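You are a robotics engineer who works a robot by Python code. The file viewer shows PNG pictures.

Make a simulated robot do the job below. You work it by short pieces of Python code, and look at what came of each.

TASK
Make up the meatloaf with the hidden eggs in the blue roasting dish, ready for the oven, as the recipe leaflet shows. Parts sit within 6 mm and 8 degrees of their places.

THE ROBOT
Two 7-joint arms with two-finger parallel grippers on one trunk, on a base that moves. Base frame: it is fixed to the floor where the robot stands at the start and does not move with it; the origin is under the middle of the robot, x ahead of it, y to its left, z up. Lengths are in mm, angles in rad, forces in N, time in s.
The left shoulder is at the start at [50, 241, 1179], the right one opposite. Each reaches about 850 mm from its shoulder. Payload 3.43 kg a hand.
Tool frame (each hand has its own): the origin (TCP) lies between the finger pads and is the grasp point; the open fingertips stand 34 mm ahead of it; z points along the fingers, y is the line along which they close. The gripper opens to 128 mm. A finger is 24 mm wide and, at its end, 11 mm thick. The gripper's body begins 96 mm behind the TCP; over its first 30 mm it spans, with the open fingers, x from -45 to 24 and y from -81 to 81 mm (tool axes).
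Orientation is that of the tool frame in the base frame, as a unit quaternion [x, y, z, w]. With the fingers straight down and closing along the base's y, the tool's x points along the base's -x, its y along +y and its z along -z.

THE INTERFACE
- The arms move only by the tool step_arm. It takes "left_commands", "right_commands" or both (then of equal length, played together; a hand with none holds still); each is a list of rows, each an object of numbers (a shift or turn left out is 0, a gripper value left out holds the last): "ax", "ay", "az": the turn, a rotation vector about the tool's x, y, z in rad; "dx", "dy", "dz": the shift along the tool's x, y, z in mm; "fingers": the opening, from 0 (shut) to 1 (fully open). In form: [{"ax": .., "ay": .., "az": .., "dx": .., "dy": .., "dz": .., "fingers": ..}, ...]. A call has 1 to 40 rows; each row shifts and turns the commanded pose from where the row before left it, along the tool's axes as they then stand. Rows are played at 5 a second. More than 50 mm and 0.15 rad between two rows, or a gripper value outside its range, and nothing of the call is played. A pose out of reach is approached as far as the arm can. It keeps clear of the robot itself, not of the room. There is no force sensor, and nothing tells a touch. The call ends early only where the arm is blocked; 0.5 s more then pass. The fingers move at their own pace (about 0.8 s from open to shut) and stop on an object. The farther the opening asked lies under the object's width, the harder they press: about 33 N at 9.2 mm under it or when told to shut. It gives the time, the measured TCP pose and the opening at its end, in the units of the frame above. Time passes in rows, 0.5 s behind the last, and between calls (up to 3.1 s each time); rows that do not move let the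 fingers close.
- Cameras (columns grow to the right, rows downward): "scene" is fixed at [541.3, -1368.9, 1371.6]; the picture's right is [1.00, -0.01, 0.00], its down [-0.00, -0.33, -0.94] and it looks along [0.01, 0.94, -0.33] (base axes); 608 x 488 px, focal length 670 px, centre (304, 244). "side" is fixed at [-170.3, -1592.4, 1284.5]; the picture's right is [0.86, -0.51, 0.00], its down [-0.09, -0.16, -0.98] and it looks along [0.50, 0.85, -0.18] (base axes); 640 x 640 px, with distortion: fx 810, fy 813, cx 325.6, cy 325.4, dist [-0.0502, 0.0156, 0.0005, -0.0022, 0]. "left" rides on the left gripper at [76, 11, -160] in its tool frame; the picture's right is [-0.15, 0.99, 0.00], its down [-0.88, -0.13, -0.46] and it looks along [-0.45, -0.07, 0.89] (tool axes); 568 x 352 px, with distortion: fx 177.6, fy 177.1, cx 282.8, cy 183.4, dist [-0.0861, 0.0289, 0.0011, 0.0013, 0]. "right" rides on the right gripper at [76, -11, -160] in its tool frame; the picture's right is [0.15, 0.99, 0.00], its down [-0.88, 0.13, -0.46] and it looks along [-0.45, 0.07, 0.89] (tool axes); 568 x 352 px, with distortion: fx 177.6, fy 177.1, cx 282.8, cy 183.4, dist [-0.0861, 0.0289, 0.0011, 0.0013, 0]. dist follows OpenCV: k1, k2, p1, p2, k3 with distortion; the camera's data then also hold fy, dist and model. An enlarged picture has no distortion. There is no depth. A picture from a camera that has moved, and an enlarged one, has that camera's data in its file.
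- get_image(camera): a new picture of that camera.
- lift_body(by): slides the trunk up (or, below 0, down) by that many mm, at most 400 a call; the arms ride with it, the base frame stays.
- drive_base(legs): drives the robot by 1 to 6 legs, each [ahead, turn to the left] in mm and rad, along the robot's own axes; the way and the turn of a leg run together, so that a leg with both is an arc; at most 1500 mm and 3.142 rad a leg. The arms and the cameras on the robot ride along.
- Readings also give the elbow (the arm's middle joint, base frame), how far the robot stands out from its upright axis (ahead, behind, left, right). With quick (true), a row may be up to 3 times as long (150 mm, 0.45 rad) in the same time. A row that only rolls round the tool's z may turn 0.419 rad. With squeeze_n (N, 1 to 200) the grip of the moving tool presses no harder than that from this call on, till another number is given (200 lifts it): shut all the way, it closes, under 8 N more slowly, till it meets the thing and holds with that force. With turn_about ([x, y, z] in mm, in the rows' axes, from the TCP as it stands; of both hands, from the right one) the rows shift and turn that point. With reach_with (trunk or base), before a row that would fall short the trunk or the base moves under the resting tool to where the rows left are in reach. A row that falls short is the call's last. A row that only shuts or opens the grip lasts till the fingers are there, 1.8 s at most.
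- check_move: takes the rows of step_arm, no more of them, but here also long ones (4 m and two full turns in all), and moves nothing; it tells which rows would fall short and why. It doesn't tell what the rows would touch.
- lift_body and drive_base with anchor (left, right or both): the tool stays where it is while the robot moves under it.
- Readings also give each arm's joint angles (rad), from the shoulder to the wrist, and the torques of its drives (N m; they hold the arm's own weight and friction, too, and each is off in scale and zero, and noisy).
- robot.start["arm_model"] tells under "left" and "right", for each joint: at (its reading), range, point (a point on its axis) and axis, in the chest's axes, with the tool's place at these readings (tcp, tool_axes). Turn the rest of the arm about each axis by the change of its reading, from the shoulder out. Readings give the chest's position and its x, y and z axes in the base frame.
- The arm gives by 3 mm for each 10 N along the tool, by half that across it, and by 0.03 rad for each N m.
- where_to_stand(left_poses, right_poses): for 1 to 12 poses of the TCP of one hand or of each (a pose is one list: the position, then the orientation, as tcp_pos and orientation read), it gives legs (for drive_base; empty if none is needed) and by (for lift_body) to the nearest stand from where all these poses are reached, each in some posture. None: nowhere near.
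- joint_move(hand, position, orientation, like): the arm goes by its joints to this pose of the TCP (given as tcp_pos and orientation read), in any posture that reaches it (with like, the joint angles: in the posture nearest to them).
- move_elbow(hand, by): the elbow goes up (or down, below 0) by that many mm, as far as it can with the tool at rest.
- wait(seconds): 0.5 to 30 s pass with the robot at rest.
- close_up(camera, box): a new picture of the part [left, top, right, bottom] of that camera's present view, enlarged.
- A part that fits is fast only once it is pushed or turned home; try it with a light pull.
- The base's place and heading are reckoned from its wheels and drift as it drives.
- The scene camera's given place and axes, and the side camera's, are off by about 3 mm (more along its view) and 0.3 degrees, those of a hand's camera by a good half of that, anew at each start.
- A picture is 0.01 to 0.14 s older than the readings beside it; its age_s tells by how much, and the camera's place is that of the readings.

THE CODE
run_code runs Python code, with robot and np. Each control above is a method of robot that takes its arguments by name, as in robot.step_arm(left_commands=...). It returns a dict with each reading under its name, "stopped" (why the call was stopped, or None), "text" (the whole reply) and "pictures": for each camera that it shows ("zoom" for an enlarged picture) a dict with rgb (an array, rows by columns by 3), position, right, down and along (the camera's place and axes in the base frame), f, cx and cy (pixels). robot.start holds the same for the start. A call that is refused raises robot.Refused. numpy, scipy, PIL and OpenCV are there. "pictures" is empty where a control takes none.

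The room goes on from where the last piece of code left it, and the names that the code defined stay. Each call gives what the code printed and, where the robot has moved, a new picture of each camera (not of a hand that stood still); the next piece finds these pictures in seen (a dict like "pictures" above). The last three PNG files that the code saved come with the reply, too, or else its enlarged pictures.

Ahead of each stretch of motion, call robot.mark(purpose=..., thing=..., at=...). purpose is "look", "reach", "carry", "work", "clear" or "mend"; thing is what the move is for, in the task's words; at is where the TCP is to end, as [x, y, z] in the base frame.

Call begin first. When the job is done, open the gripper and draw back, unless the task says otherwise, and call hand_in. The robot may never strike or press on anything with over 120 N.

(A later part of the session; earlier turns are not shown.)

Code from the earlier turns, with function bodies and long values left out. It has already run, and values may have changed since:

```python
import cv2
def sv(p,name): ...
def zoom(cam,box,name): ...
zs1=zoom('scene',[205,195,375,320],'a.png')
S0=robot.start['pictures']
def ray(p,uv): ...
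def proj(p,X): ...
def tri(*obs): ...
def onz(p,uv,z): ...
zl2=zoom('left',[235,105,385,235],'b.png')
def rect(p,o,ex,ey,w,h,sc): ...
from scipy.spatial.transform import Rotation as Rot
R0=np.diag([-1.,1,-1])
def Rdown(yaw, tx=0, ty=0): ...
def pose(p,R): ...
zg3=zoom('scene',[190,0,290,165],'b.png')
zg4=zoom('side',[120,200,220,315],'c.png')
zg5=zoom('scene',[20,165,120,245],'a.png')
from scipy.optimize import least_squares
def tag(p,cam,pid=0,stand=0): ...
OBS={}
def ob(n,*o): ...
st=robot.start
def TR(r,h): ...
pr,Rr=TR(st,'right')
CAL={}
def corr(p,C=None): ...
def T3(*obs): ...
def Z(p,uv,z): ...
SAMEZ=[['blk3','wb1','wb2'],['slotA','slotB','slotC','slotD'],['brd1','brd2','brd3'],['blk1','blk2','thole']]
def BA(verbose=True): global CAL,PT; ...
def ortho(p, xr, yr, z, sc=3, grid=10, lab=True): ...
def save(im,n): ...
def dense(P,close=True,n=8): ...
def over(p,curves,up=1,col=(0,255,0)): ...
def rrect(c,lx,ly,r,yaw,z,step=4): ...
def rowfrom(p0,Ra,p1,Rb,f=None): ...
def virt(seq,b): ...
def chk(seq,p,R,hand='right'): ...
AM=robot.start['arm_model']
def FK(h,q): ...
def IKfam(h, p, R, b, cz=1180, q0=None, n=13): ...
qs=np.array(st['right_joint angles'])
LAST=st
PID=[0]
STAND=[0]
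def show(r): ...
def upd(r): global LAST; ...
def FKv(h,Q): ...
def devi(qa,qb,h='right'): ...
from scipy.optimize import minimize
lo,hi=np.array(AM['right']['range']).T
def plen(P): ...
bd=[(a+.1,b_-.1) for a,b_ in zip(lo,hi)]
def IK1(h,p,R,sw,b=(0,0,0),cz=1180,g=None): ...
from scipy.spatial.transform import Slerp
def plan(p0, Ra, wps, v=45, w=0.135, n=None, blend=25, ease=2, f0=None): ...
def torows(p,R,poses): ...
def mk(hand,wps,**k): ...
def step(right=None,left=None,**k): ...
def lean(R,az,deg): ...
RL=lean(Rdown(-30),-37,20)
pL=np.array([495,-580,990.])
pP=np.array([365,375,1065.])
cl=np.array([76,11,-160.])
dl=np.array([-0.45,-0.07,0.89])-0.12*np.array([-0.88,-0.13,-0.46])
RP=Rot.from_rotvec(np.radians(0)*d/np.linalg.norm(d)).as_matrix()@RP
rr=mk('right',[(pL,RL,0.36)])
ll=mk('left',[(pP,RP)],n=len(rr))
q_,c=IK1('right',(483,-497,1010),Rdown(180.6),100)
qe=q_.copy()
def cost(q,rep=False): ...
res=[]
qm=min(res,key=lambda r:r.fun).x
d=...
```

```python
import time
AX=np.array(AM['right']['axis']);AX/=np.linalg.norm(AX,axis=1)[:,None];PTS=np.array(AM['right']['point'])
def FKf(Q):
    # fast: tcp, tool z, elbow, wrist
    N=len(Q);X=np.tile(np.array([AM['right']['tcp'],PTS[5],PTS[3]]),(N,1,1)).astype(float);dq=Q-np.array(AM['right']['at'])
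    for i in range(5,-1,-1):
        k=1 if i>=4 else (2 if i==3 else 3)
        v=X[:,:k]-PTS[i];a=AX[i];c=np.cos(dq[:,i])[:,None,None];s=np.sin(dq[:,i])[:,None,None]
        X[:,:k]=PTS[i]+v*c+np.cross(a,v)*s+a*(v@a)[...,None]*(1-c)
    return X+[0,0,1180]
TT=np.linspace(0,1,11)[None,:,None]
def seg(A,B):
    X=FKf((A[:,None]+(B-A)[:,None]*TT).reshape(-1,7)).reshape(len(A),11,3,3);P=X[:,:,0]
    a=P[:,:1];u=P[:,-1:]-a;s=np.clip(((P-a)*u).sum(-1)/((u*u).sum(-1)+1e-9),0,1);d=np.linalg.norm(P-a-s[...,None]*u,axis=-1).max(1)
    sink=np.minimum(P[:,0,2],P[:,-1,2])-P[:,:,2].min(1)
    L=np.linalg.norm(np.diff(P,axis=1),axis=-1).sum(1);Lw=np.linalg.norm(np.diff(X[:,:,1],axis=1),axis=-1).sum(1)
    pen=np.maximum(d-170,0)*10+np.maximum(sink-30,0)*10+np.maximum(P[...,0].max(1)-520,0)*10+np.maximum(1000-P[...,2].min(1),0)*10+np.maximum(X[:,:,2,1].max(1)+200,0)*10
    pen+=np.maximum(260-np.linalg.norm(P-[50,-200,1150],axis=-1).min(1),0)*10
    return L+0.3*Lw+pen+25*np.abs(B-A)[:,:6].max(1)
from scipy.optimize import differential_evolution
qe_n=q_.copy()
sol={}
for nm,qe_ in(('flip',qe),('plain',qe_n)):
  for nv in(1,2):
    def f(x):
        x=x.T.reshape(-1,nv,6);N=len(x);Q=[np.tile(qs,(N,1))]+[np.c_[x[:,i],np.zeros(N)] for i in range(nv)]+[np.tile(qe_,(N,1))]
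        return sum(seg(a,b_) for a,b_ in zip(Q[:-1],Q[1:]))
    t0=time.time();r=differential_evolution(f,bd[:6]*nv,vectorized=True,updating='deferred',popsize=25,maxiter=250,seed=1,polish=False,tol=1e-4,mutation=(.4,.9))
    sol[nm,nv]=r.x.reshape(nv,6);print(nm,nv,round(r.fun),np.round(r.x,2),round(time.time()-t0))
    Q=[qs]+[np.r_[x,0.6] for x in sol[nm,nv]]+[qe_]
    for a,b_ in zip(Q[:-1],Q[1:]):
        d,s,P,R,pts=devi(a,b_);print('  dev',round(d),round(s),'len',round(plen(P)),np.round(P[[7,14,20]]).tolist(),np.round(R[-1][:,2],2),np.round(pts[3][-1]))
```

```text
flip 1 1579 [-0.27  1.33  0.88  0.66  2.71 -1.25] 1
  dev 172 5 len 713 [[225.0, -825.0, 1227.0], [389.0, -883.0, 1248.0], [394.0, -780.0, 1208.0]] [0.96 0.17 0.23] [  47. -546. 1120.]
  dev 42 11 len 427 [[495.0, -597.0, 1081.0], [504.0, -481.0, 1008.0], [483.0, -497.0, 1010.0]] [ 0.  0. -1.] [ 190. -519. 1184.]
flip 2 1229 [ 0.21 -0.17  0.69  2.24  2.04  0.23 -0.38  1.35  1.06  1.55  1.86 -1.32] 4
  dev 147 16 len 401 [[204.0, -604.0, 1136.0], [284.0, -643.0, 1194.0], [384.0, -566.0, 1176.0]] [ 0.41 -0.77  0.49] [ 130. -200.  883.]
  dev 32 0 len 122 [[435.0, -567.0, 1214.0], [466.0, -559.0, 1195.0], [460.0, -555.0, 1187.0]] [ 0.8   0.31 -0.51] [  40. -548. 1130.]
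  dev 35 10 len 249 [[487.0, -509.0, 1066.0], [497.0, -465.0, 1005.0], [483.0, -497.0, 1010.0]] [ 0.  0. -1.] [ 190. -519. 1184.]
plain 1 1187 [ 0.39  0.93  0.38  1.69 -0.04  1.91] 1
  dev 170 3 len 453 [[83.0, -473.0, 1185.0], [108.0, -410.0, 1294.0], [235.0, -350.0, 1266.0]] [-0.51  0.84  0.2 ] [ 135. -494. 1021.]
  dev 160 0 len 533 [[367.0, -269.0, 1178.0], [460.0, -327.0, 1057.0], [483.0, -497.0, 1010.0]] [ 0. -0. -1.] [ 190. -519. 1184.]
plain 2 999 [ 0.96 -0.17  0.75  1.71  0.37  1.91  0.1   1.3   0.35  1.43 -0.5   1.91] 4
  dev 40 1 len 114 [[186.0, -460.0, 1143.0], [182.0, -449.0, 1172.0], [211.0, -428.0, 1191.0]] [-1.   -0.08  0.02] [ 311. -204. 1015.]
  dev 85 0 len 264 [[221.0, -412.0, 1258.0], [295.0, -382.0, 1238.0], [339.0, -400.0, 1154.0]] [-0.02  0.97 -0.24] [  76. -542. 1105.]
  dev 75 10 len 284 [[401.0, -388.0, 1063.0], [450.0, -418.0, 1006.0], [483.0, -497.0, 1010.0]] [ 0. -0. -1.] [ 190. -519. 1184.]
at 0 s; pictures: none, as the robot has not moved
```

```python
qm=np.r_[sol['plain',1][0],0.6]
P,R,_=FKv('right',qm[None]);print(P,qm)
robot.mark(purpose='reach',thing='rack',at=[483,-497,923])
try:
    r=robot.joint_move(hand='right',position=P[0].tolist(),orientation=Rot.from_matrix(R[0]).as_quat().tolist(),like=qm.tolist());upd(r)
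    if not r['stopped'] and np.abs(np.array(r['right_joint angles'])-qm).max()<0.35:
        r=robot.joint_move(hand='right',position=[483,-497,1010],orientation=Rot.from_matrix(Rdown(180.6)).as_quat().tolist(),like=qe_n.tolist());upd(r)
except robot.Refused as e: print('refused',e)
```

```text
[[ 234.94871655 -350.17553867 1265.63787226]] [ 0.38972168  0.92989709  0.38273335  1.69215658 -0.03965068  1.90712748
  0.6       ]
refused it found no way there; nothing moved
at 0 s; pictures: scene, side
```

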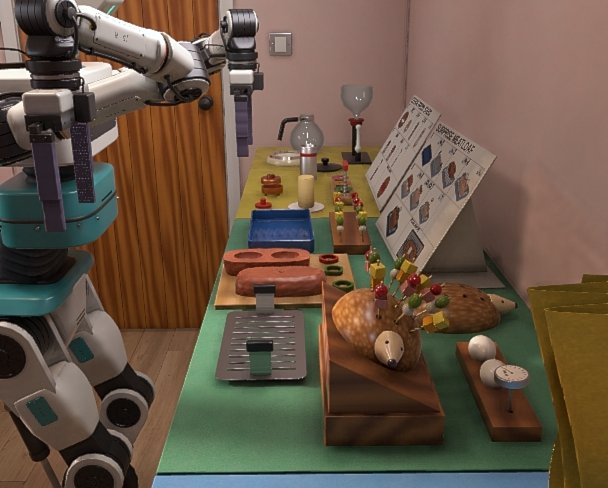

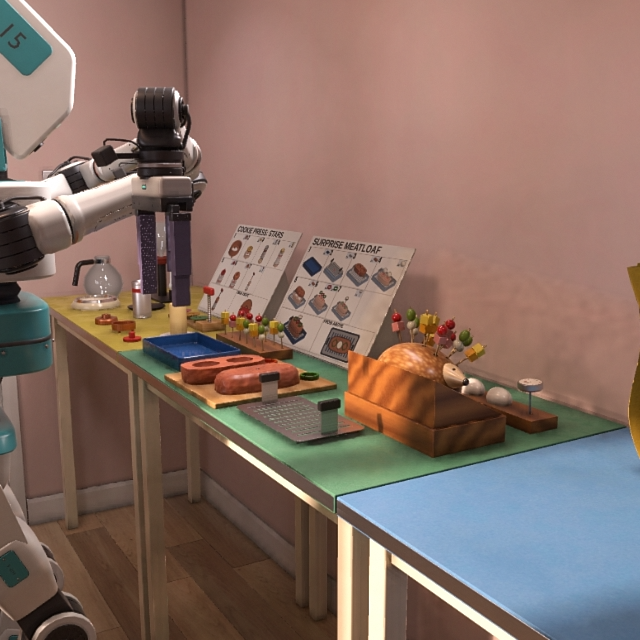

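```python
def seg(A,B):
    X=FKf((A[:,None]+(B-A)[:,None]*TT).reshape(-1,7)).reshape(len(A),11,3,3);P=X[:,:,0];E=X[:,:,2]
    a=P[:,:1];u=P[:,-1:]-a;d=np.linalg.norm(P-a-TT*u,axis=-1).max(1)
    sink=np.minimum(P[:,0,2],P[:,-1,2])-P[:,:,2].min(1)
    L=np.linalg.norm(np.diff(P,axis=1),axis=-1).sum(1);Lw=np.linalg.norm(np.diff(X[:,:,1],axis=1),axis=-1).sum(1)
    pen=np.maximum(d-110,0)*10+np.maximum(sink-15,0)*10+np.maximum(P[...,0].max(1)-520,0)*10+np.maximum(1000-P[...,2].min(1),0)*10+np.maximum(E[...,1].max(1)+200,0)*10
    pen+=np.maximum(290-np.linalg.norm(P-[50,-200,1150],axis=-1).min(1),0)*10+np.maximum(320-np.linalg.norm(E[...,:2],axis=-1).min(1),0)*10
    return L+0.3*Lw+pen+25*np.abs(B-A)[:,:6].max(1)
bd2=[(a+.15,b_-.15) for a,b_ in zip(lo,hi)]
paths={}
for nm,qe_ in(('flip',qe),('plain',qe_n)):
    nv=2
    def f(x):
        x=x.T.reshape(-1,nv,6);N=len(x);Q=[np.tile(qs,(N,1))]+[np.c_[x[:,i],np.zeros(N)] for i in range(nv)]+[np.tile(qe_,(N,1))]
        return sum(seg(a,b_) for a,b_ in zip(Q[:-1],Q[1:]))
    r=min([differential_evolution(f,bd2[:6]*nv,vectorized=True,updating='deferred',popsize=25,maxiter=300,seed=s,polish=False,tol=1e-4,mutation=(.4,.9)) for s in(1,2)],key=lambda r:r.fun)
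    V=r.x.reshape(nv,6);print(nm,round(r.fun),np.round(V,2))
    Q=[qs]+[np.r_[x,j] for x,j in zip(V,(.75,.45))]+[qe_];paths[nm]=Q;seq=[]
    for a,b_ in zip(Q[:-1],Q[1:]):
        d,s,P,R,pts=devi(a,b_);print('  dev',round(d),round(s),'len',round(plen(P)),np.round(P[[7,14,20]]).tolist(),np.round(R[-1][:,2],2),np.round(pts[3][-1]))
        seq+=[(P[i],R[i]) for i in range(2,21,2)]
    Re=seq[-1][1];seq+=[(np.array(p,float),Re) for p in[(483,-497,923),(483,-497,1000),(502,60,1000),(502,60,926)]]
    print(chk(seq,pr,Rr))
```

```text
flip 1260 [[ 0.65 -0.17  0.65  2.13  1.91  0.61]
 [-0.26  1.37  0.89  1.37  2.02 -1.23]]
  dev 110 6 len 355 [[221.0, -585.0, 1147.0], [290.0, -639.0, 1209.0], [393.0, -604.0, 1229.0]] [ 0.18 -0.94  0.28] [ 250. -200.  946.]
  dev 79 0 len 216 [[445.0, -634.0, 1280.0], [492.0, -614.0, 1242.0], [479.0, -585.0, 1192.0]] [ 0.85  0.37 -0.37] [  50. -548. 1130.]
  dev 34 10 len 263 [[502.0, -519.0, 1068.0], [502.0, -470.0, 1005.0], [483.0, -497.0, 1010.0]] [ 0.  0. -1.] [ 190. -519. 1184.]
right hand would fall short: row 33, 34 (row 33: joint 1, 2 at its end (1 is at the shoulder); short by 232.0 mm and 0.0 rad; another posture of the arm reaches the last pose; with reach_with the robot looks for a place from which the rows are in reach)
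plain 1019 [[ 0.92 -0.18  0.75  1.69  0.35  1.86]
 [ 0.07  1.3   0.4   1.4  -0.53  1.86]]
  dev 44 1 len 122 [[185.0, -464.0, 1144.0], [185.0, -455.0, 1176.0], [222.0, -435.0, 1194.0]] [-0.98 -0.14  0.11] [ 303. -200. 1005.]
  dev 83 0 len 262 [[235.0, -420.0, 1259.0], [310.0, -393.0, 1237.0], [355.0, -413.0, 1156.0]] [ 0.08  0.97 -0.24] [  73. -542. 1105.]
  dev 75 10 len 273 [[411.0, -396.0, 1063.0], [455.0, -421.0, 1005.0], [483.0, -497.0, 1010.0]] [ 0. -0. -1.] [ 190. -519. 1184.]
every row is in reach
at 0 s; pictures: scene, side
```

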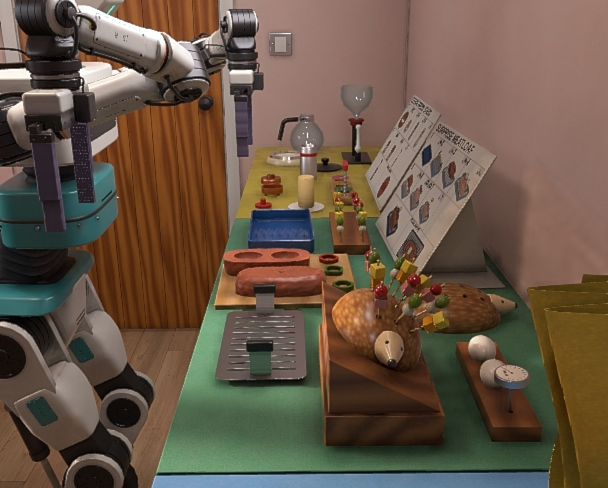

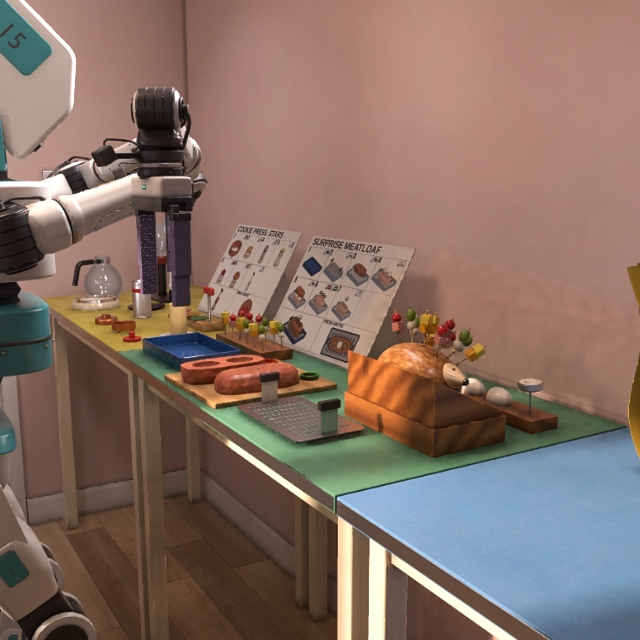

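```python
from scipy.interpolate import PchipInterpolator
Q=np.array(paths['plain']);sp=PchipInterpolator([0,1,2.2,3.2],Q);Qd=sp(np.linspace(0,3.2,200))
P,R,pts=FKv('right',Qd)
tt=np.linspace(0,1,200)[:,None];P=P+(pr-P[0])*(1-tt)+(np.array([483,-497,1010])-P[-1])*tt
ang=Rot.from_matrix(np.transpose(R[:-1],(0,2,1))@R[1:]).magnitude();print('rot',ang.sum(),'len',plen(P),'wrist x max',pts[5][:,0].max(),'wrist zmin',pts[5][:,2].min())
s=np.r_[0,np.cumsum(np.maximum(ang/.146,np.linalg.norm(np.diff(P,axis=0),axis=1)/45))];print(s[-1])
N=int(np.ceil(s[-1]));si=np.linspace(0,s[-1],N+1)[1:];Rs=Slerp(s,Rot.from_matrix(R))(np.minimum(si,s[-1])).as_matrix()
poses=[(np.array([np.interp(x,s,P[:,k]) for k in range(3)]),Rs[i],0.36 if i>N-10 else None) for i,x in enumerate(si)]
poses[-1]=(np.array([483,-497,1010.]),Rdown(180.6),.36)
rr=torows(pr,Rr,poses);print(len(rr),max(np.linalg.norm([r['ax'],r['ay'],r['az']]) for r in rr))
for pP in(np.array([365,375,1065.]),np.array([330,350,1080.])):
  for y0 in (0,20,40):
    RP=Rdown(y0)
    for _ in range(20):
        d=np.array([490,125,920.])-(pP+RP@cl);RP=Rot.align_vectors([d],[RP@dl])[0].as_matrix()@RP
    q,c=IK1('left',pP,RP,90);print(pP,y0,np.round(RP[:,2],2),np.round(pP+RP@cl),round(c),np.round(q,2),np.round(FKv('left',q[None])[2][3]))
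```

```text
rot 5.654262310610468 len 612.7123342924156 wrist x max 482.9696794564704 wrist zmin 1071.4063105002017
38.97127503526757
39 0.14669619630907368
[ 365.  375. 1065.] 0 [ 0.15 -0.76 -0.63] [ 275.  513. 1130.] 3830 [2.97 1.01 2.57 1.64 0.23 1.33 1.97] [[  94.  509. 1331.]]
[ 365.  375. 1065.] 20 [ 0.12 -0.81 -0.57] [ 272.  508. 1136.] 3540 [2.97 1.05 2.57 1.62 0.23 1.38 2.27] [[  92.  516. 1319.]]
[ 365.  375. 1065.] 40 [ 0.11 -0.87 -0.49] [ 272.  504. 1143.] 3254 [2.97 1.11 2.57 1.6  0.25 1.43 2.58] [[  89.  523. 1304.]]
[ 330.  350. 1080.] 0 [ 0.27 -0.68 -0.69] [ 223.  472. 1151.] 5791 [2.97 0.94 2.57 1.73 0.25 1.29 1.95] [[  97.  497. 1349.]]
[ 330.  350. 1080.] 20 [ 0.23 -0.74 -0.63] [ 220.  467. 1156.] 5170 [2.97 0.98 2.57 1.71 0.25 1.34 2.23] [[  95.  505. 1337.]]
[ 330.  350. 1080.] 40 [ 0.22 -0.8  -0.56] [ 220.  462. 1162.] 4687 [2.97 1.04 2.57 1.69 0.26 1.39 2.52] [[  92.  514. 1322.]]
at 0 s; pictures: none, as the robot has not moved
```

```python
def campose(h,p,R):
    p0,R0_=TR(st,h);c=dict(S0[h]);M=R@R0_.T
    c['position']=p+M@(np.array(S0[h]['position'])-p0)
    for k in('right','down','along'): c[k]=M@np.array(S0[h][k])
    return c
pP=np.array([415,400,1085.]);RP=Rdown(0,0,-8)
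c=campose('left',pP,RP);im=S0['left']['rgb'].astype(np.uint8).copy()
for b,col in(((0,0,0),(255,255,0)),((150,-170,.58),(0,255,255))):
    Qm=Rot.from_euler('z',-b[2]).as_matrix()
    for X in (rrect(np.array([500,166]),150,250,10,1.5,882),rrect(np.array([500,166]),80,175,30,1.5,935)):
        for u in proj(c,(X-[b[0],b[1],0])@Qm.T): cv2.circle(im,(int(u[0]),int(u[1])),1,col,-1)
save(im,'a.png')
ll=mk('left',[(pP,RP)],n=12);ll=ll+[{'dx':0.}]*(len(rr)-len(ll))
print(robot.check_move(right_commands=rr,left_commands=ll)['text'])
ext=torows(*poses[-1][:2],[(np.array([502,60,1000.]),Rdown(181.5),None)])
print(robot.check_move(right_commands=rr+ext,left_commands=ll+[{'dx':0.}])['text'])
print(IK1('left',pP,RP,80))
```

```text
every row is in reach
every row is in reach
(array([2.96706   , 0.40232081, 2.56563   , 1.85695619, 0.1580385 ,
       0.85704183, 2.36193475]), np.float64(7072.493468198331))
at 0 s; pictures: scene, side, a.png
```

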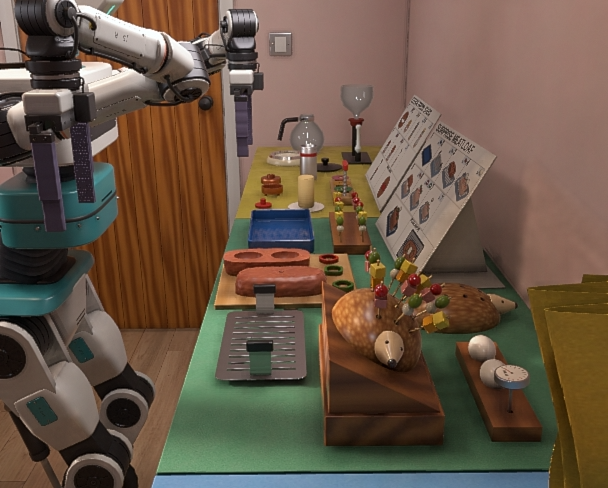

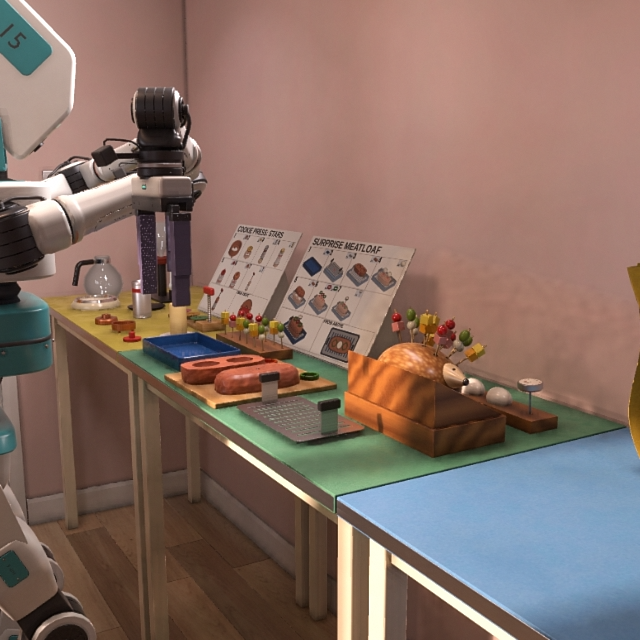

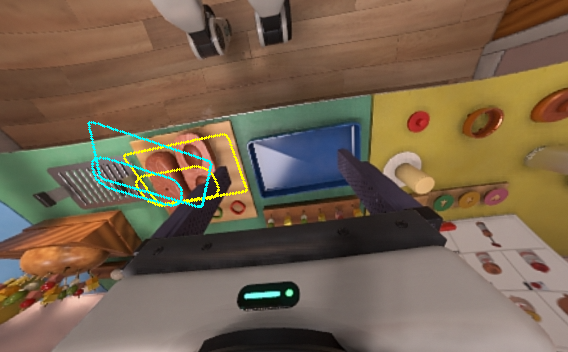

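```python
pP=np.array([425,395,1080.]);RP=Rdown(0,0,-16)
ll=mk('left',[(pP,RP)],n=12);ll=ll+[{'dx':0.}]*(len(rr)-len(ll))
t=robot.check_move(right_commands=rr,left_commands=ll)['text'];print(t)
if t.startswith('every'):
    robot.mark(purpose='reach',thing='rack',at=[483,-497,923])
    r=step(right=rr,left=ll)
```

```text
every row is in reach
left [ 428.   395.2 1080.1] yaw,tx,ty [ -0.11  -0.02 -15.98] w 127.9 q [1.83, 1.39, -1.43, 1.96, -1.52, 1.69, -2.56] elbow [124.3, 542.5, 1199.7]
right [ 481.6 -497.2 1013.5] yaw,tx,ty [-1.7943e+02 -1.1000e-01 -0.0000e+00] w 45.9 q [1.3, 1.11, -0.93, 1.31, -1.8, 1.92, 0.11] elbow [197.1, -514.4, 1149.1]
t 8.3 stopped None chest [0.0, 0.5, 1176.8] base [1.3, -1.3, 0.001]
at 8 s; pictures: scene, right, left, side
```

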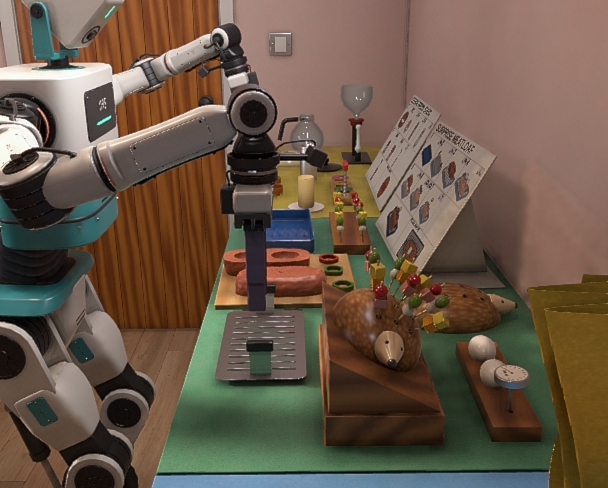

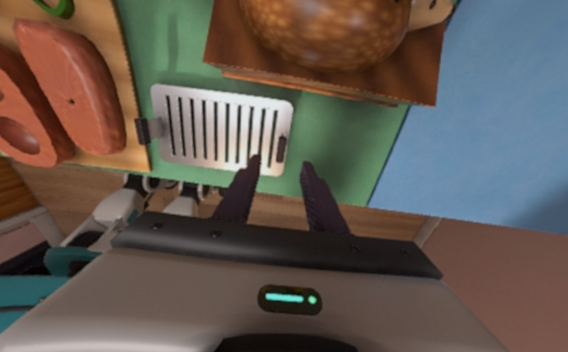

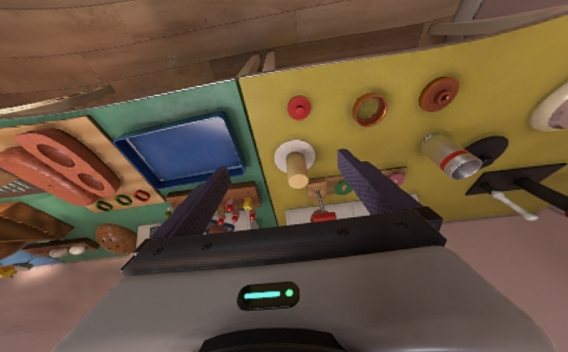

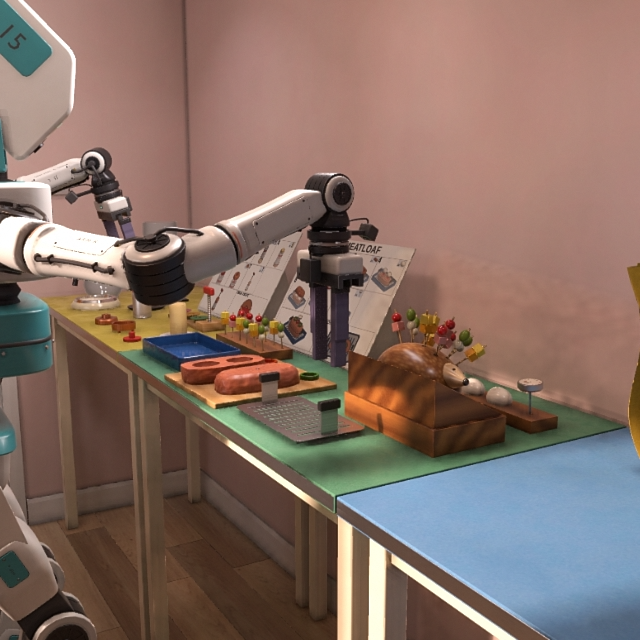

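```python
def zoom(cam,box,name=None):
    r=robot.close_up(camera=cam,box=[int(b) for b in box]); z=r['pictures']['zoom']
    if name: sv(z,name)
    return tag(z,cam,PID[0],STAND[0])
def camR(p):
    R=np.array([p['right'],p['down'],p['along']],float).T;u,_,vt=np.linalg.svd(R);return u@vt
for h in('left','right'):
    for rd,pc in((st,S0[h]),(LAST,seen[h])):
        p,R=TR(rd,h);print(h,np.round(R.T@(np.array(pc['position'])-p),1),np.round(Rot.from_matrix(R.T@camR(pc)).as_rotvec()*1000,1),pc['position'],np.round(np.array(pc['position'])-R@[76,11 if h=='left' else -11,-160],1))
za1=zoom('right',[140,70,330,190],'a.png')
za2=zoom('scene',[215,265,315,385],'b.png')
za3=zoom('side',[270,320,390,440],'c.png')
za4=zoom('right',[0,0,170,175])
za5=zoom('left',[105,105,255,200])
za6=zoom('left',[0,120,160,225])
```

```text
left [  75.2   10.6 -159.4] [-351.9 -403.9 1684. ] [ 347.2  134.5 1265.7] [ 423.2  123.3 1105.7]
left [  76.7   12.9 -158. ] [-348.9 -405.2 1681.1] [ 310.8  408.3 1210.9] [ 427.9  397.1 1078. ]
right [  77.1  -10.8 -162.3] [-389.6 -336.6 1396.1] [ 146.  -471.7 1292.8] [ 222.  -460.9 1132.8]
right [  75.5  -10.8 -160.4] [-388.1 -337.5 1396.3] [ 557.  -485.3 1173.9] [ 481.1 -497.4 1013.9]
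at 8 s; pictures: a.png, b.png, c.png
```

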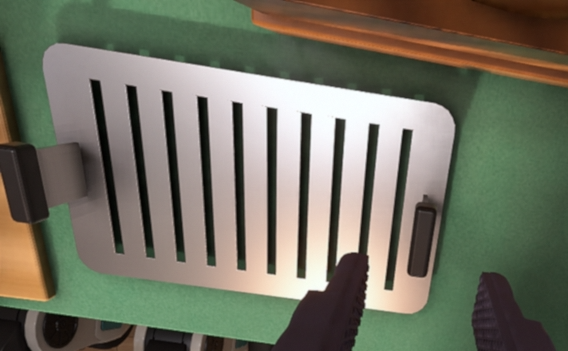

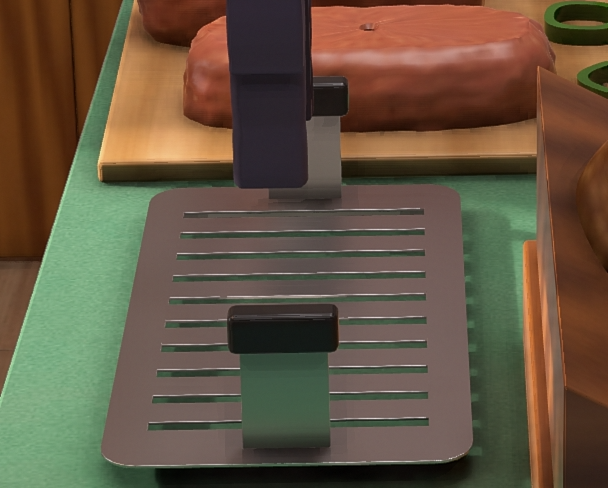

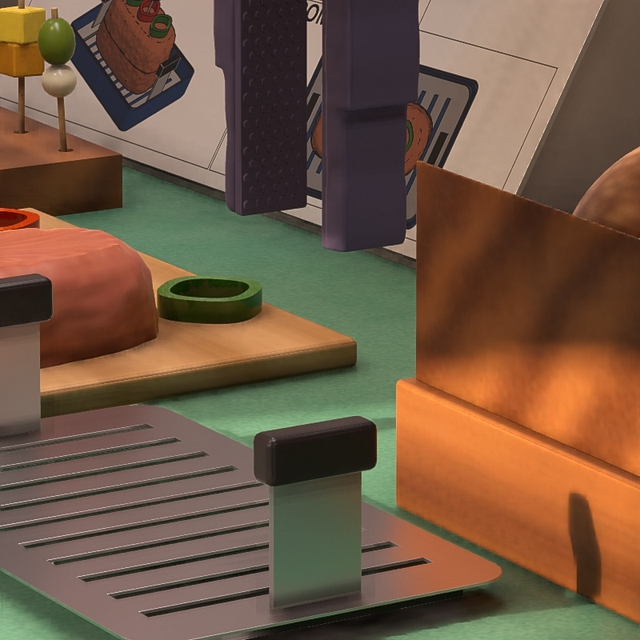

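```python
sv(za4,'a.png');sv(za5,'b.png');sv(za6,'c.png')
def toolpose(h,pc):
    # tool pose from the hand camera's pose
    p0,R0_=TR(st,h);M=camR(S0[h]).T@R0_
    R=camR(pc)@M
    return np.array(pc['position'])-R@[76,11 if h=='left' else -11,-160],R
for n in('slotA','slotB','slotC','slotD','hole','brd1','brd2','brd3','wtop'):
    print(n,np.round(PT[n],1),[np.round(proj(corr(z),PT[n])[0]).tolist() for z in(za1,za4,za5,za6)])
```

```text
slotA [ 431.7 -482.   859.3] [[393.0, 284.0], [641.0, 334.0], [-671.0, 239.0], [-269.0, 166.0]]
slotB [ 535.6 -480.7  859.3] [[413.0, 123.0], [654.0, 224.0], [-452.0, 343.0], [-70.0, 261.0]]
slotC [ 429.1 -301.8  859.2] [[126.0, 249.0], [459.0, 310.0], [-440.0, 196.0], [-59.0, 128.0]]
slotD [ 533.4 -301.2  859.2] [[102.0, 75.0], [443.0, 191.0], [-250.0, 311.0], [113.0, 231.0]]
hole [ 506.8 -179.2  897. ] [[-181.0, 90.0], [249.0, 201.0], [-193.0, 299.0], [164.0, 221.0]]
brd1 [ 386.8 -248.5  859. ] [[55.0, 295.0], [410.0, 342.0], [-460.0, 123.0], [-77.0, 61.0]]
brd2 [380.8  10.3 859.1] [[-346.0, 248.0], [137.0, 310.0], [-66.0, 42.0], [279.0, -12.0]]
brd3 [648.7  15.9 859.3] [[-720.0, -365.0], [-118.0, -109.0], [242.0, 358.0], [557.0, 274.0]]
wtop [ 577.8 -405.7  970.2] [[206.0, -23.0], [513.0, 125.0], [-482.0, 492.0], [-98.0, 395.0]]
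at 8 s; pictures: a.png, b.png, c.png
```

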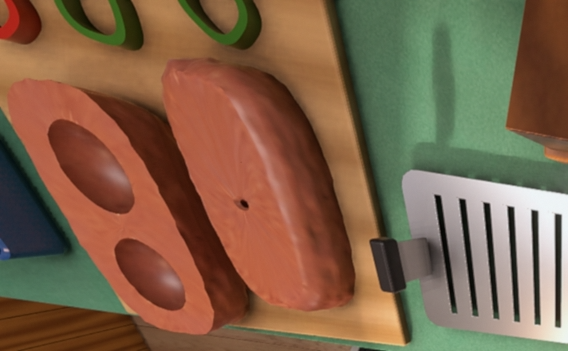

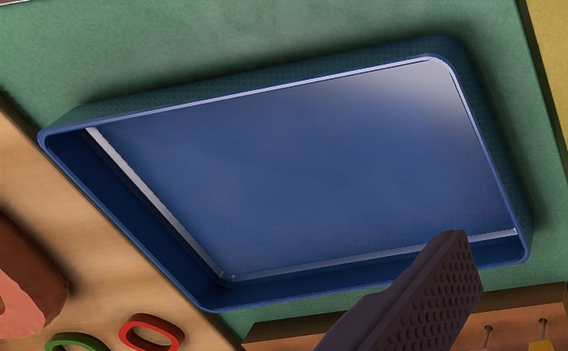

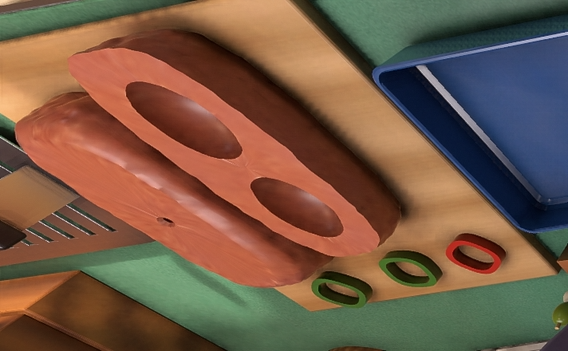

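```python
POSE={}
def regpose(h,pc,rd,pid):
    p,R=toolpose(h,pc);POSE[h,pid]=dict(p=p,R=R,read=np.array(rd[h+'_tcp_pos']),stand=pc.get('stand',0))
regpose('left',S0['left'],st,0);regpose('right',S0['right'],st,0);regpose('left',za5,LAST,PID[0]);regpose('right',za1,LAST,PID[0])
PIV=np.array([500,-100,0.])
def standT(k,C=None):
    C=CAL if C is None else C
    c=C.get(('stand',k))
    if c is None: return np.eye(3),np.zeros(3)
    Q=Rot.from_rotvec([0,0,c[2]*1e-3]).as_matrix();return Q,PIV-Q@PIV+[c[0],c[1],0]
def poseT(h,pid,stand,C=None):
    # rigid correction (M,t) of everything riding on that hand
    C=CAL if C is None else C
    M=np.eye(3);t=np.zeros(3)
    if (h,pid) in C and (h,pid) in POSE:
        c=C[h,pid];M=Rot.from_rotvec(c[:3]*1e-3).as_matrix();p=POSE[h,pid]['p'];t=p-M@p+c[3:]
    Q,s=standT(stand,C);return Q@M,Q@t+s
def corr(p,C=None):
    C=CAL if C is None else C
    q=dict(p)
    if '_R' not in p: p['_R']=camR(p)
    R=p['_R'];o=np.array(p['position'],float)
    if p['cam'] in C: c=C[p['cam']];o=o+R@c[3:];R=R@Rot.from_rotvec(c[:3]*1e-3).as_matrix()
    if p['cam'] in('left','right'): M,t=poseT(p['cam'],p['pid'],p['stand'],C);o=M@o+t;R=M@R
    q['position']=o;q['right'],q['down'],q['along']=R.T;return q
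def truepose(h,pid,C=None):
    e=POSE[h,pid];M,t=poseT(h,pid,e['stand'],C);return M@e['p']+t,M@e['R']
FOB=[]
for n in('rf1','rf2','lf_2'): OBS.pop(n,None)
KNOWN={}
FOB+=[(zg5,(404,232),'right',0,(0,64,34)),(zg4,(209,522),'right',0,(0,64,34)),(zg5,(216,406),'right',0,(0,-75,34)),(zg4,(391,593),'right',0,(0,-75,34)),(zg3,(313,464),'left',0,(0,-75,34))]
k=PID[0]
FOB+=[(za2,(271,188),'right',k,(0,-34,34)),(za3,(370,248),'right',k,(0,-34,34)),(za3,(275,211),'right',k,(0,23,34))]
ob('slotA',(za1,(388,289)));ob('slotB',(za1,(407,130)));ob('slotC',(za1,(119,253)));ob('slotD',(za1,(95,80)));ob('brd1',(za1,(49,298)),(za4,(405,345)))
ob('hole',(za4,(244,205)),(za6,(165,221)));ob('brd3',(za6,(556,272)));ob('wtop',(za4,(506,128)))
from scipy.sparse import lil_matrix
def BA(verbose=True):
    global CAL,PT
    keys={'scene':np.array([4,4,4,2.5,2.5,5.]),'side':np.array([4,4,4,2.5,2.5,5.]),'left':np.array([2.5]*3+[1.5]*3),'right':np.array([2.5]*3+[1.5]*3)}
    names=list(OBS);pics={}
    for i,n in enumerate(names):
        for p,uv in OBS[n]: pics.setdefault(id(p),(p,[],[]));pics[id(p)][1].append(i);pics[id(p)][2].append(uv)
    used=[(p['cam'],p['pid']) for p,_,_ in pics.values() if p['cam'] in('left','right')]+[(f[2],f[3]) for f in FOB]
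    for u in used:
        keys[u]=np.array([1.5]*3+[1.0]*3)
        if POSE[u]['stand']>0: keys['stand',POSE[u]['stand']]=np.array([15,15,30.])
    x0=np.concatenate([np.zeros(len(s)) if k not in CAL else CAL[k] for k,s in keys.items()]+[PT[n] if n in PT else T3(*OBS[n])[0] for n in names]).astype(float)
    def un(x):
        C={};i=0
        for k,s in keys.items(): C[k]=x[i:i+len(s)];i+=len(s)
        return C,x[i:].reshape(-1,3)
    def res(x,rep=False):
        C,P=un(x);r=[C[k]/s for k,s in keys.items()];E={}
        for p,ii,uv in pics.values():
            e=proj(corr(p,C),P[ii])-uv;r.append(e.ravel()/1.3)
            if rep:
                for i,a in zip(ii,e): E.setdefault(names[i],[]).append(round(float(np.linalg.norm(a)),1))
        for p,uv,h,pid,X in FOB:
            t,R=truepose(h,pid,C);e=proj(corr(p,C),t+R@np.array(X,float))[0]-uv;r.append(e/2.)
            if rep: print('finger',p['cam'],h,pid,X,np.round(e,1))
        for g in SAMEZ:
            zz=np.array([P[names.index(n),2] for n in g]);r.append((zz-zz.mean())/0.4)
        if rep:
            for i,n in enumerate(names):
                if max(E[n])>2 or len(E[n])>2: print(n,np.round(P[i],1),E[n])
        return np.concatenate(r)
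    s=least_squares(res,x0,loss='soft_l1',f_scale=2.0,max_nfev=12)
    CAL,P=un(s.x);PT=dict(zip(names,P))
    if verbose: res(s.x,True)
    for k,v in CAL.items(): print(k,np.round(v,1))
# tool y points to base -y at this yaw
FOB[-3:]=[(za2,(271,188),'right',k,(0,34,34)),(za3,(370,248),'right',k,(0,34,34)),(za3,(275,211),'right',k,(0,-23,34))]
BA()
def fingers(h,pid,w):
    t,R=truepose(h,pid);c=[]
    for s in(1,-1):
        c.append(t+dense([(12,s*w/2,-5),(12,s*w/2,34),(-12,s*w/2,34),(-12,s*w/2,-5)],False,12)@R.T)
        c.append(t+dense([(12,s*w/2,34),(12,s*(w/2+11),34),(12,s*(w/2+11),-5)],False,12)@R.T)
    return c
za7=zoom('right',[235,120,335,190])
rk=np.mean([PT[n] for n in('slotA','slotB','slotC','slotD')],0);print(rk,truepose('right',k)[0])
hd=[rrect(np.array([rk[0]+1.1,rk[1]-106]),40,12,2,.6,z,2) for z in(910,894)]
save(over(za7,fingers('right',k,46)+hd,2),'a.png');save(over(za2,fingers('right',k,46)+hd),'b.png');save(over(za3,fingers('right',k,46)+hd),'c.png')
```

```text
finger scene right 0 (0, 64, 34) [ 0.7 -0.9]
finger side right 0 (0, 64, 34) [ 0.4 -0.3]
finger scene right 0 (0, -75, 34) [-1.3  0.6]
finger side right 0 (0, -75, 34) [ 0.1 -0.1]
finger scene left 0 (0, -75, 34) [0.4 0.4]
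finger scene right 1 (0, 34, 34) [-0.9  0.6]
finger side right 1 (0, 34, 34) [2.1 0.1]
finger side right 1 (0, -23, 34) [-1.  -0.7]
brd1 [ 385.8 -247.7  860. ] [1.6, 1.1, 2.0, 1.2, 1.1]
brd3 [647.3  15.4 860.3] [2.0, 1.1, 1.2]
hole [ 505.8 -179.   897.9] [0.5, 0.3, 0.5, 0.6, 0.6]
slotA [ 430.4 -481.6  860.3] [0.2, 0.6, 1.0, 0.9]
slotB [ 534.2 -480.6  860.3] [1.4, 1.1, 1.2, 0.4]
slotC [ 428.  -301.2  860.2] [0.5, 1.1, 1.7, 1.5]
slotD [ 532.2 -300.8  860.1] [0.7, 1.1, 2.2, 0.6]
wtop [ 577.1 -404.9  970.9] [0.8, 0.9, 1.2, 0.9, 0.6]
scene [-0.1 -0.8  4.3 -1.   0.1 -1.8]
side [-4.3 -0.7 -0.6  0.7 -1.1 -0.2]
left [-0.7 -1.7  2.4 -0.3 -0.  -1.7]
right [ 1.3  1.4 -0.1  2.2 -0.8  0.1]
('left', 0) [ 0.2 -0.  -0.9 -0.6 -0.   0.4]
('right', 1) [-0.1 -0.3  0.   0.4 -0.2 -0.3]
('left', 1) [-0.3 -0.2 -0.2 -0.  -0.   0.4]
('right', 0) [-0.2 -0.   0.4  0.3  0.3 -0.7]
[ 481.2040419  -391.02459722  860.22677547] [ 481.51562469 -497.27697876 1013.5946915 ]
at 8 s; pictures: a.png, b.png, c.png
```

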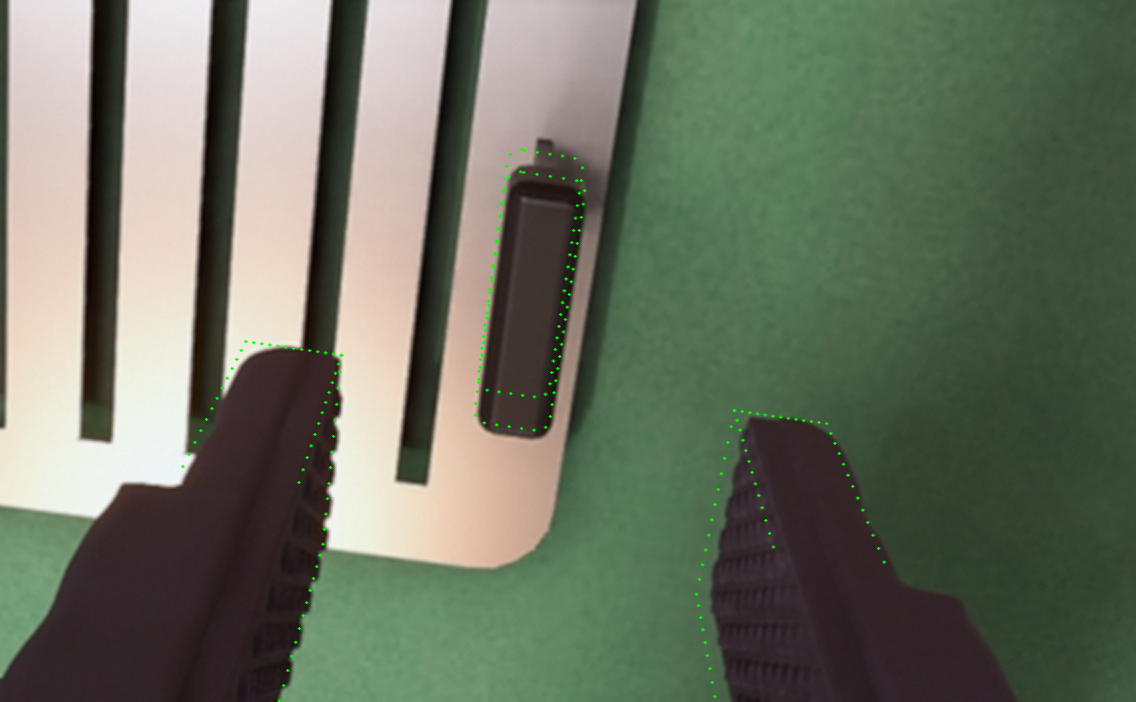

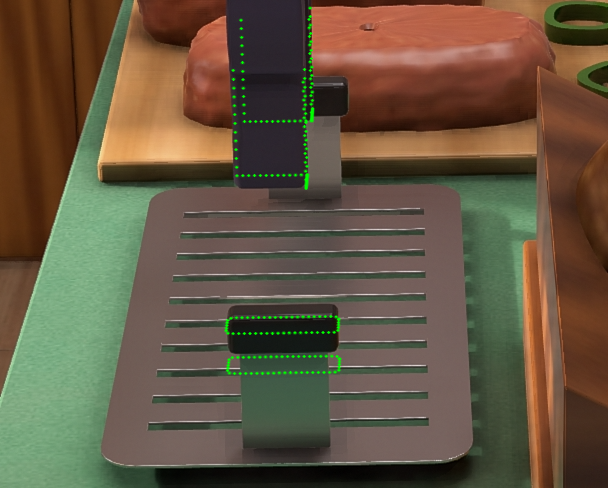

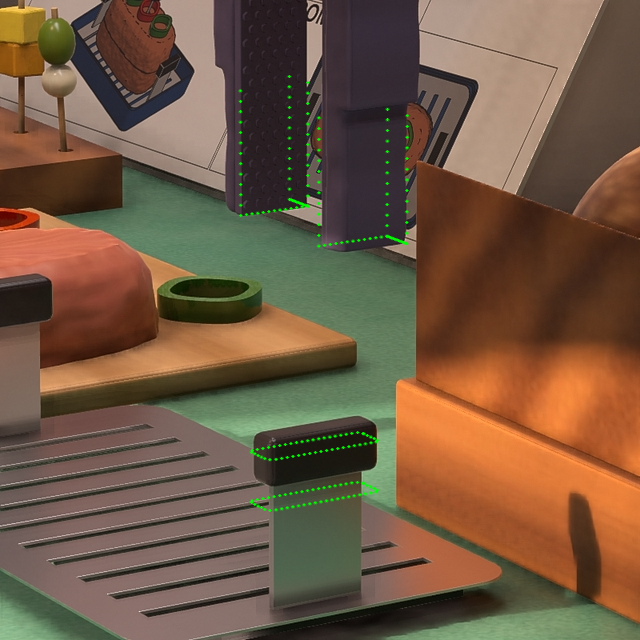

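```python
FOB+=[(za7,(170,177),'right',k,(11.5,-23.7,34)),(za7,(375,209),'right',k,(11.5,23.7,34))]
BA(False)
print(list(r['pictures'].keys()))
CUR={'left':PID[0],'right':PID[0]}
def upd(r):
    global LAST
    LAST=r;PID[0]+=1
    for h in('left','right'):
        pc=r['pictures'].get(h) if r.get('pictures') else None
        if pc is None: pc=robot.get_image(camera=h)['pictures'][h]
        tag(pc,h,PID[0],STAND[0]);regpose(h,pc,r,PID[0])
        p,R=truepose(h,PID[0]);e=Rot.from_matrix(R@R0.T).as_euler('zxy',degrees=True)
        print(h,np.round(p,1),'read',r[h+'_tcp_pos'],'yaw,tx,ty',np.round(e,2).tolist(),'w',r[h+'_grip_width'],'q',np.round(r[h+'_joint angles'],2).tolist(),'elbow',np.round(r[h+'_elbow']).tolist())
    print('t',r['clock'],'stopped',r['stopped'],'chest',r['chest position'],'base',r['robot x, y, heading'],'tq',r['right_joint torques'])
    return r
def cur(h='right'): return truepose(h,PID[0])
def mk(hand,wps,**k):
    p,R=cur(hand);return torows(p,R,plan(p,R,wps,**k))
def grip(f,n=1): return [{'fingers':float(f)}]*n
rk=np.mean([PT[n] for n in('slotA','slotB','slotC','slotD')],0)
G=np.array([rk[0]+1.1,rk[1]-106,922]);print(G,cur()[0])
robot.mark(purpose='reach',thing='rack',at=G.tolist())
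r=step(right=mk('right',[(G,Rdown(180.6))],v=30)+grip(0))
pid_g=PID[0]
robot.mark(purpose='carry',thing='rack',at=[502,60,926])
if 6<r['right_grip_width']<16:
    r=step(right=mk('right',[(cur()[0]+[0,0,55],cur()[1])],v=15))
zb1=zoom('side',[225,330,375,450],'a.png');zb2=zoom('scene',[205,260,325,390],'b.png');zb3=zoom('right',[30,60,330,245],'c.png')
```

```text
scene [ 0.1 -0.8  4.4 -1.1  0.2 -1.3]
side [-4.4 -1.1 -0.4  1.  -1.1  0.3]
left [-0.6 -1.5  2.4 -0.2 -0.1 -1.6]
right [ 1.5  1.3 -0.   1.3 -0.9  0.6]
('left', 0) [ 0.2 -0.  -0.8 -0.6  0.   0.3]
('right', 1) [-0.3 -0.4 -0.1  0.3 -0.4 -0.2]
('left', 1) [-0.3 -0.2 -0.3 -0.  -0.   0.4]
('right', 0) [-0.2 -0.   0.4  0.3  0.5 -0.7]
[]
[ 482.24451276 -496.57126065  922.        ] [ 481.46425277 -497.45918114 1013.65061673]
left [ 427.8  397.  1077.9] read [428.0, 395.5, 1080.2] yaw,tx,ty [0.02, -0.19, -15.91] w 127.9 q [1.83, 1.39, -1.43, 1.96, -1.52, 1.69, -2.56] elbow [124.0, 542.0, 1200.0]
right [ 482.2 -496.6  922.1] read [482.8, -495.9, 922.0] yaw,tx,ty [-179.49, 0.06, 0.01] w 11.5 q [1.1, 1.14, -0.96, 1.34, -1.8, 1.7, 0.12] elbow [184.0, -515.0, 1124.0]
t 10.7 stopped None chest [0.0, 0.6, 1176.8] base [1.3, -1.3, 0.001] tq [16.71, 2.68, 5.16, 1.84, -0.01, 0.14, 0.07]
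left [ 427.9  396.8 1078. ] read [428.2, 395.3, 1080.2] yaw,tx,ty [0.01, -0.18, -15.9] w 127.9 q [1.83, 1.39, -1.43, 1.96, -1.52, 1.69, -2.56] elbow [124.0, 542.0, 1200.0]
right [ 481.9 -497.9  975.2] read [483.4, -497.3, 975.4] yaw,tx,ty [-179.49, 0.18, -0.05] w 11.5 q [1.22, 1.13, -0.93, 1.33, -1.8, 1.84, 0.12] elbow [193.0, -515.0, 1138.0]
t 12.2 stopped None chest [0.2, 0.5, 1176.8] base [1.3, -1.3, 0.001] tq [19.49, 1.93, 5.56, 1.83, 0.27, 0.16, 0.09]
at 12 s; pictures: scene, right, side, a.png, b.png, c.png
```

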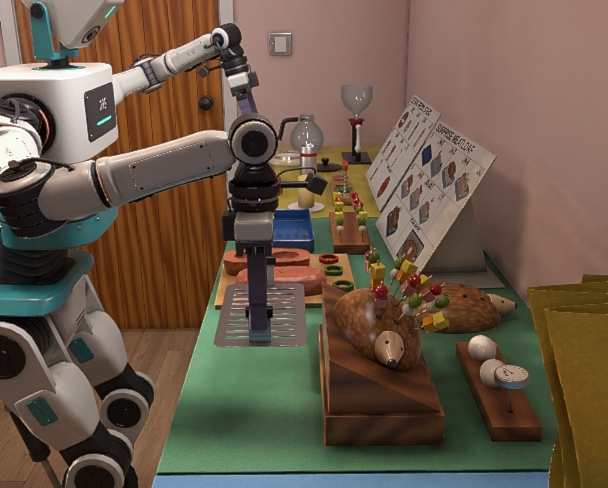

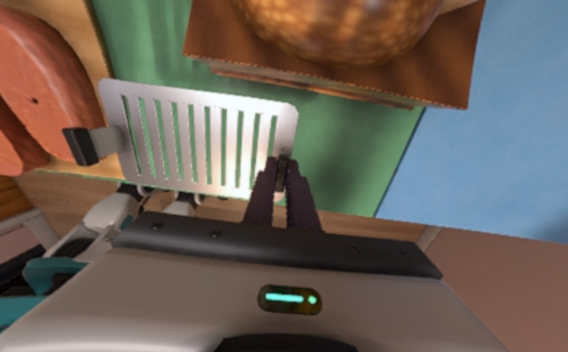

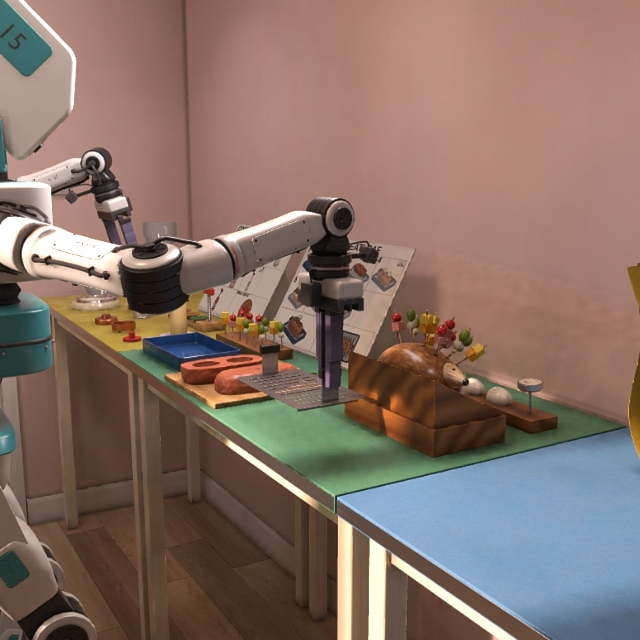

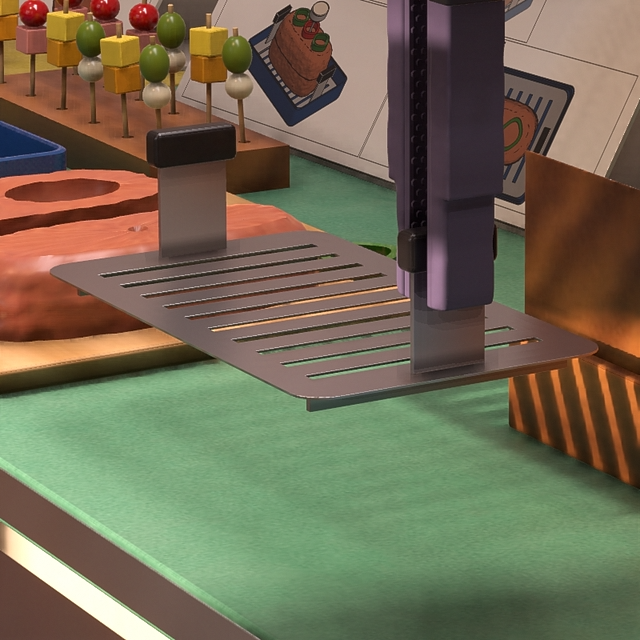

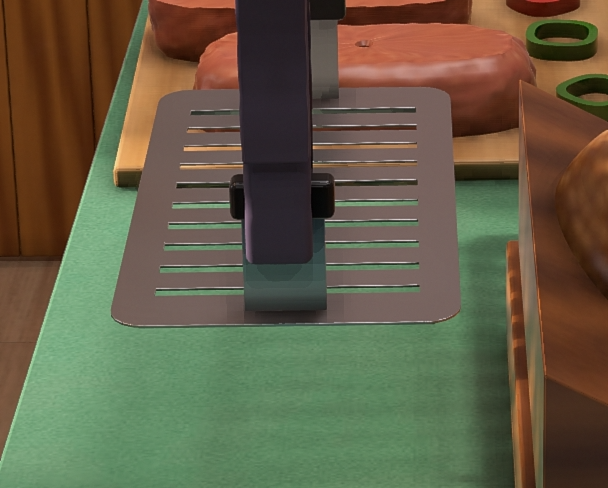

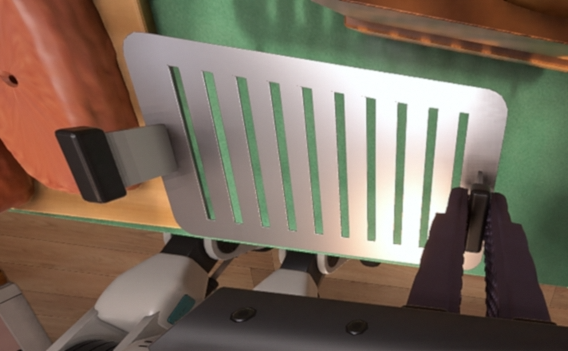

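```python
A=T3((zb1,(306,378)),(zb2,(155,293)));B=T3((zb1,(538,340)),(zb2,(419,288)),(zb3,(464,113)));C_=T3((zb1,(99,276)),(zb2,(191,113)),(zb3,(211,219)));D=T3((zb1,(317,245)),(zb2,(416,110)),(zb3,(173,66)))
for n,x in zip('ABCD',(A,B,C_,D)): print(n,x,np.round(x[0]-PT['slot'+n],1))
def dish(c,yaw,z): return [rrect(np.array(c),150,250,14,yaw,z,4),rrect(np.array(c),144,244,11,yaw,z,4)]
dz=zoom('side',[135,320,250,380]);ds=zoom('scene',[240,200,325,260])
DC=[498.8,166.8];DY=1.45;DZ=883
save(np.vstack([over(zl2,dish(DC,DY,DZ),2),over(za5,dish(DC,DY,DZ),2)]),'a.png');save(over(dz,dish(DC,DY,DZ)[:1],1.5),'b.png');save(over(zs1,dish(DC,DY,DZ)[:1],2)[:500],'c.png')
```

```text
A (array([ 430.9, -481.4,  913.7]), array([0.1, 0.1])) [ 0.5 -0.3 53.5]
B (array([ 534.7, -481.4,  914.2]), array([0.4, 0.4, 0.1])) [ 0.6 -1.3 54. ]
C (array([ 429.3, -300.9,  912.8]), array([0.2, 0.1, 0.2])) [ 1.3 -0.2 52.7]
D (array([ 533.4, -301.7,  913.5]), array([0.4, 0.5, 0.3])) [ 1.3 -1.4 53.4]
at 12 s; pictures: a.png, b.png, c.png
```

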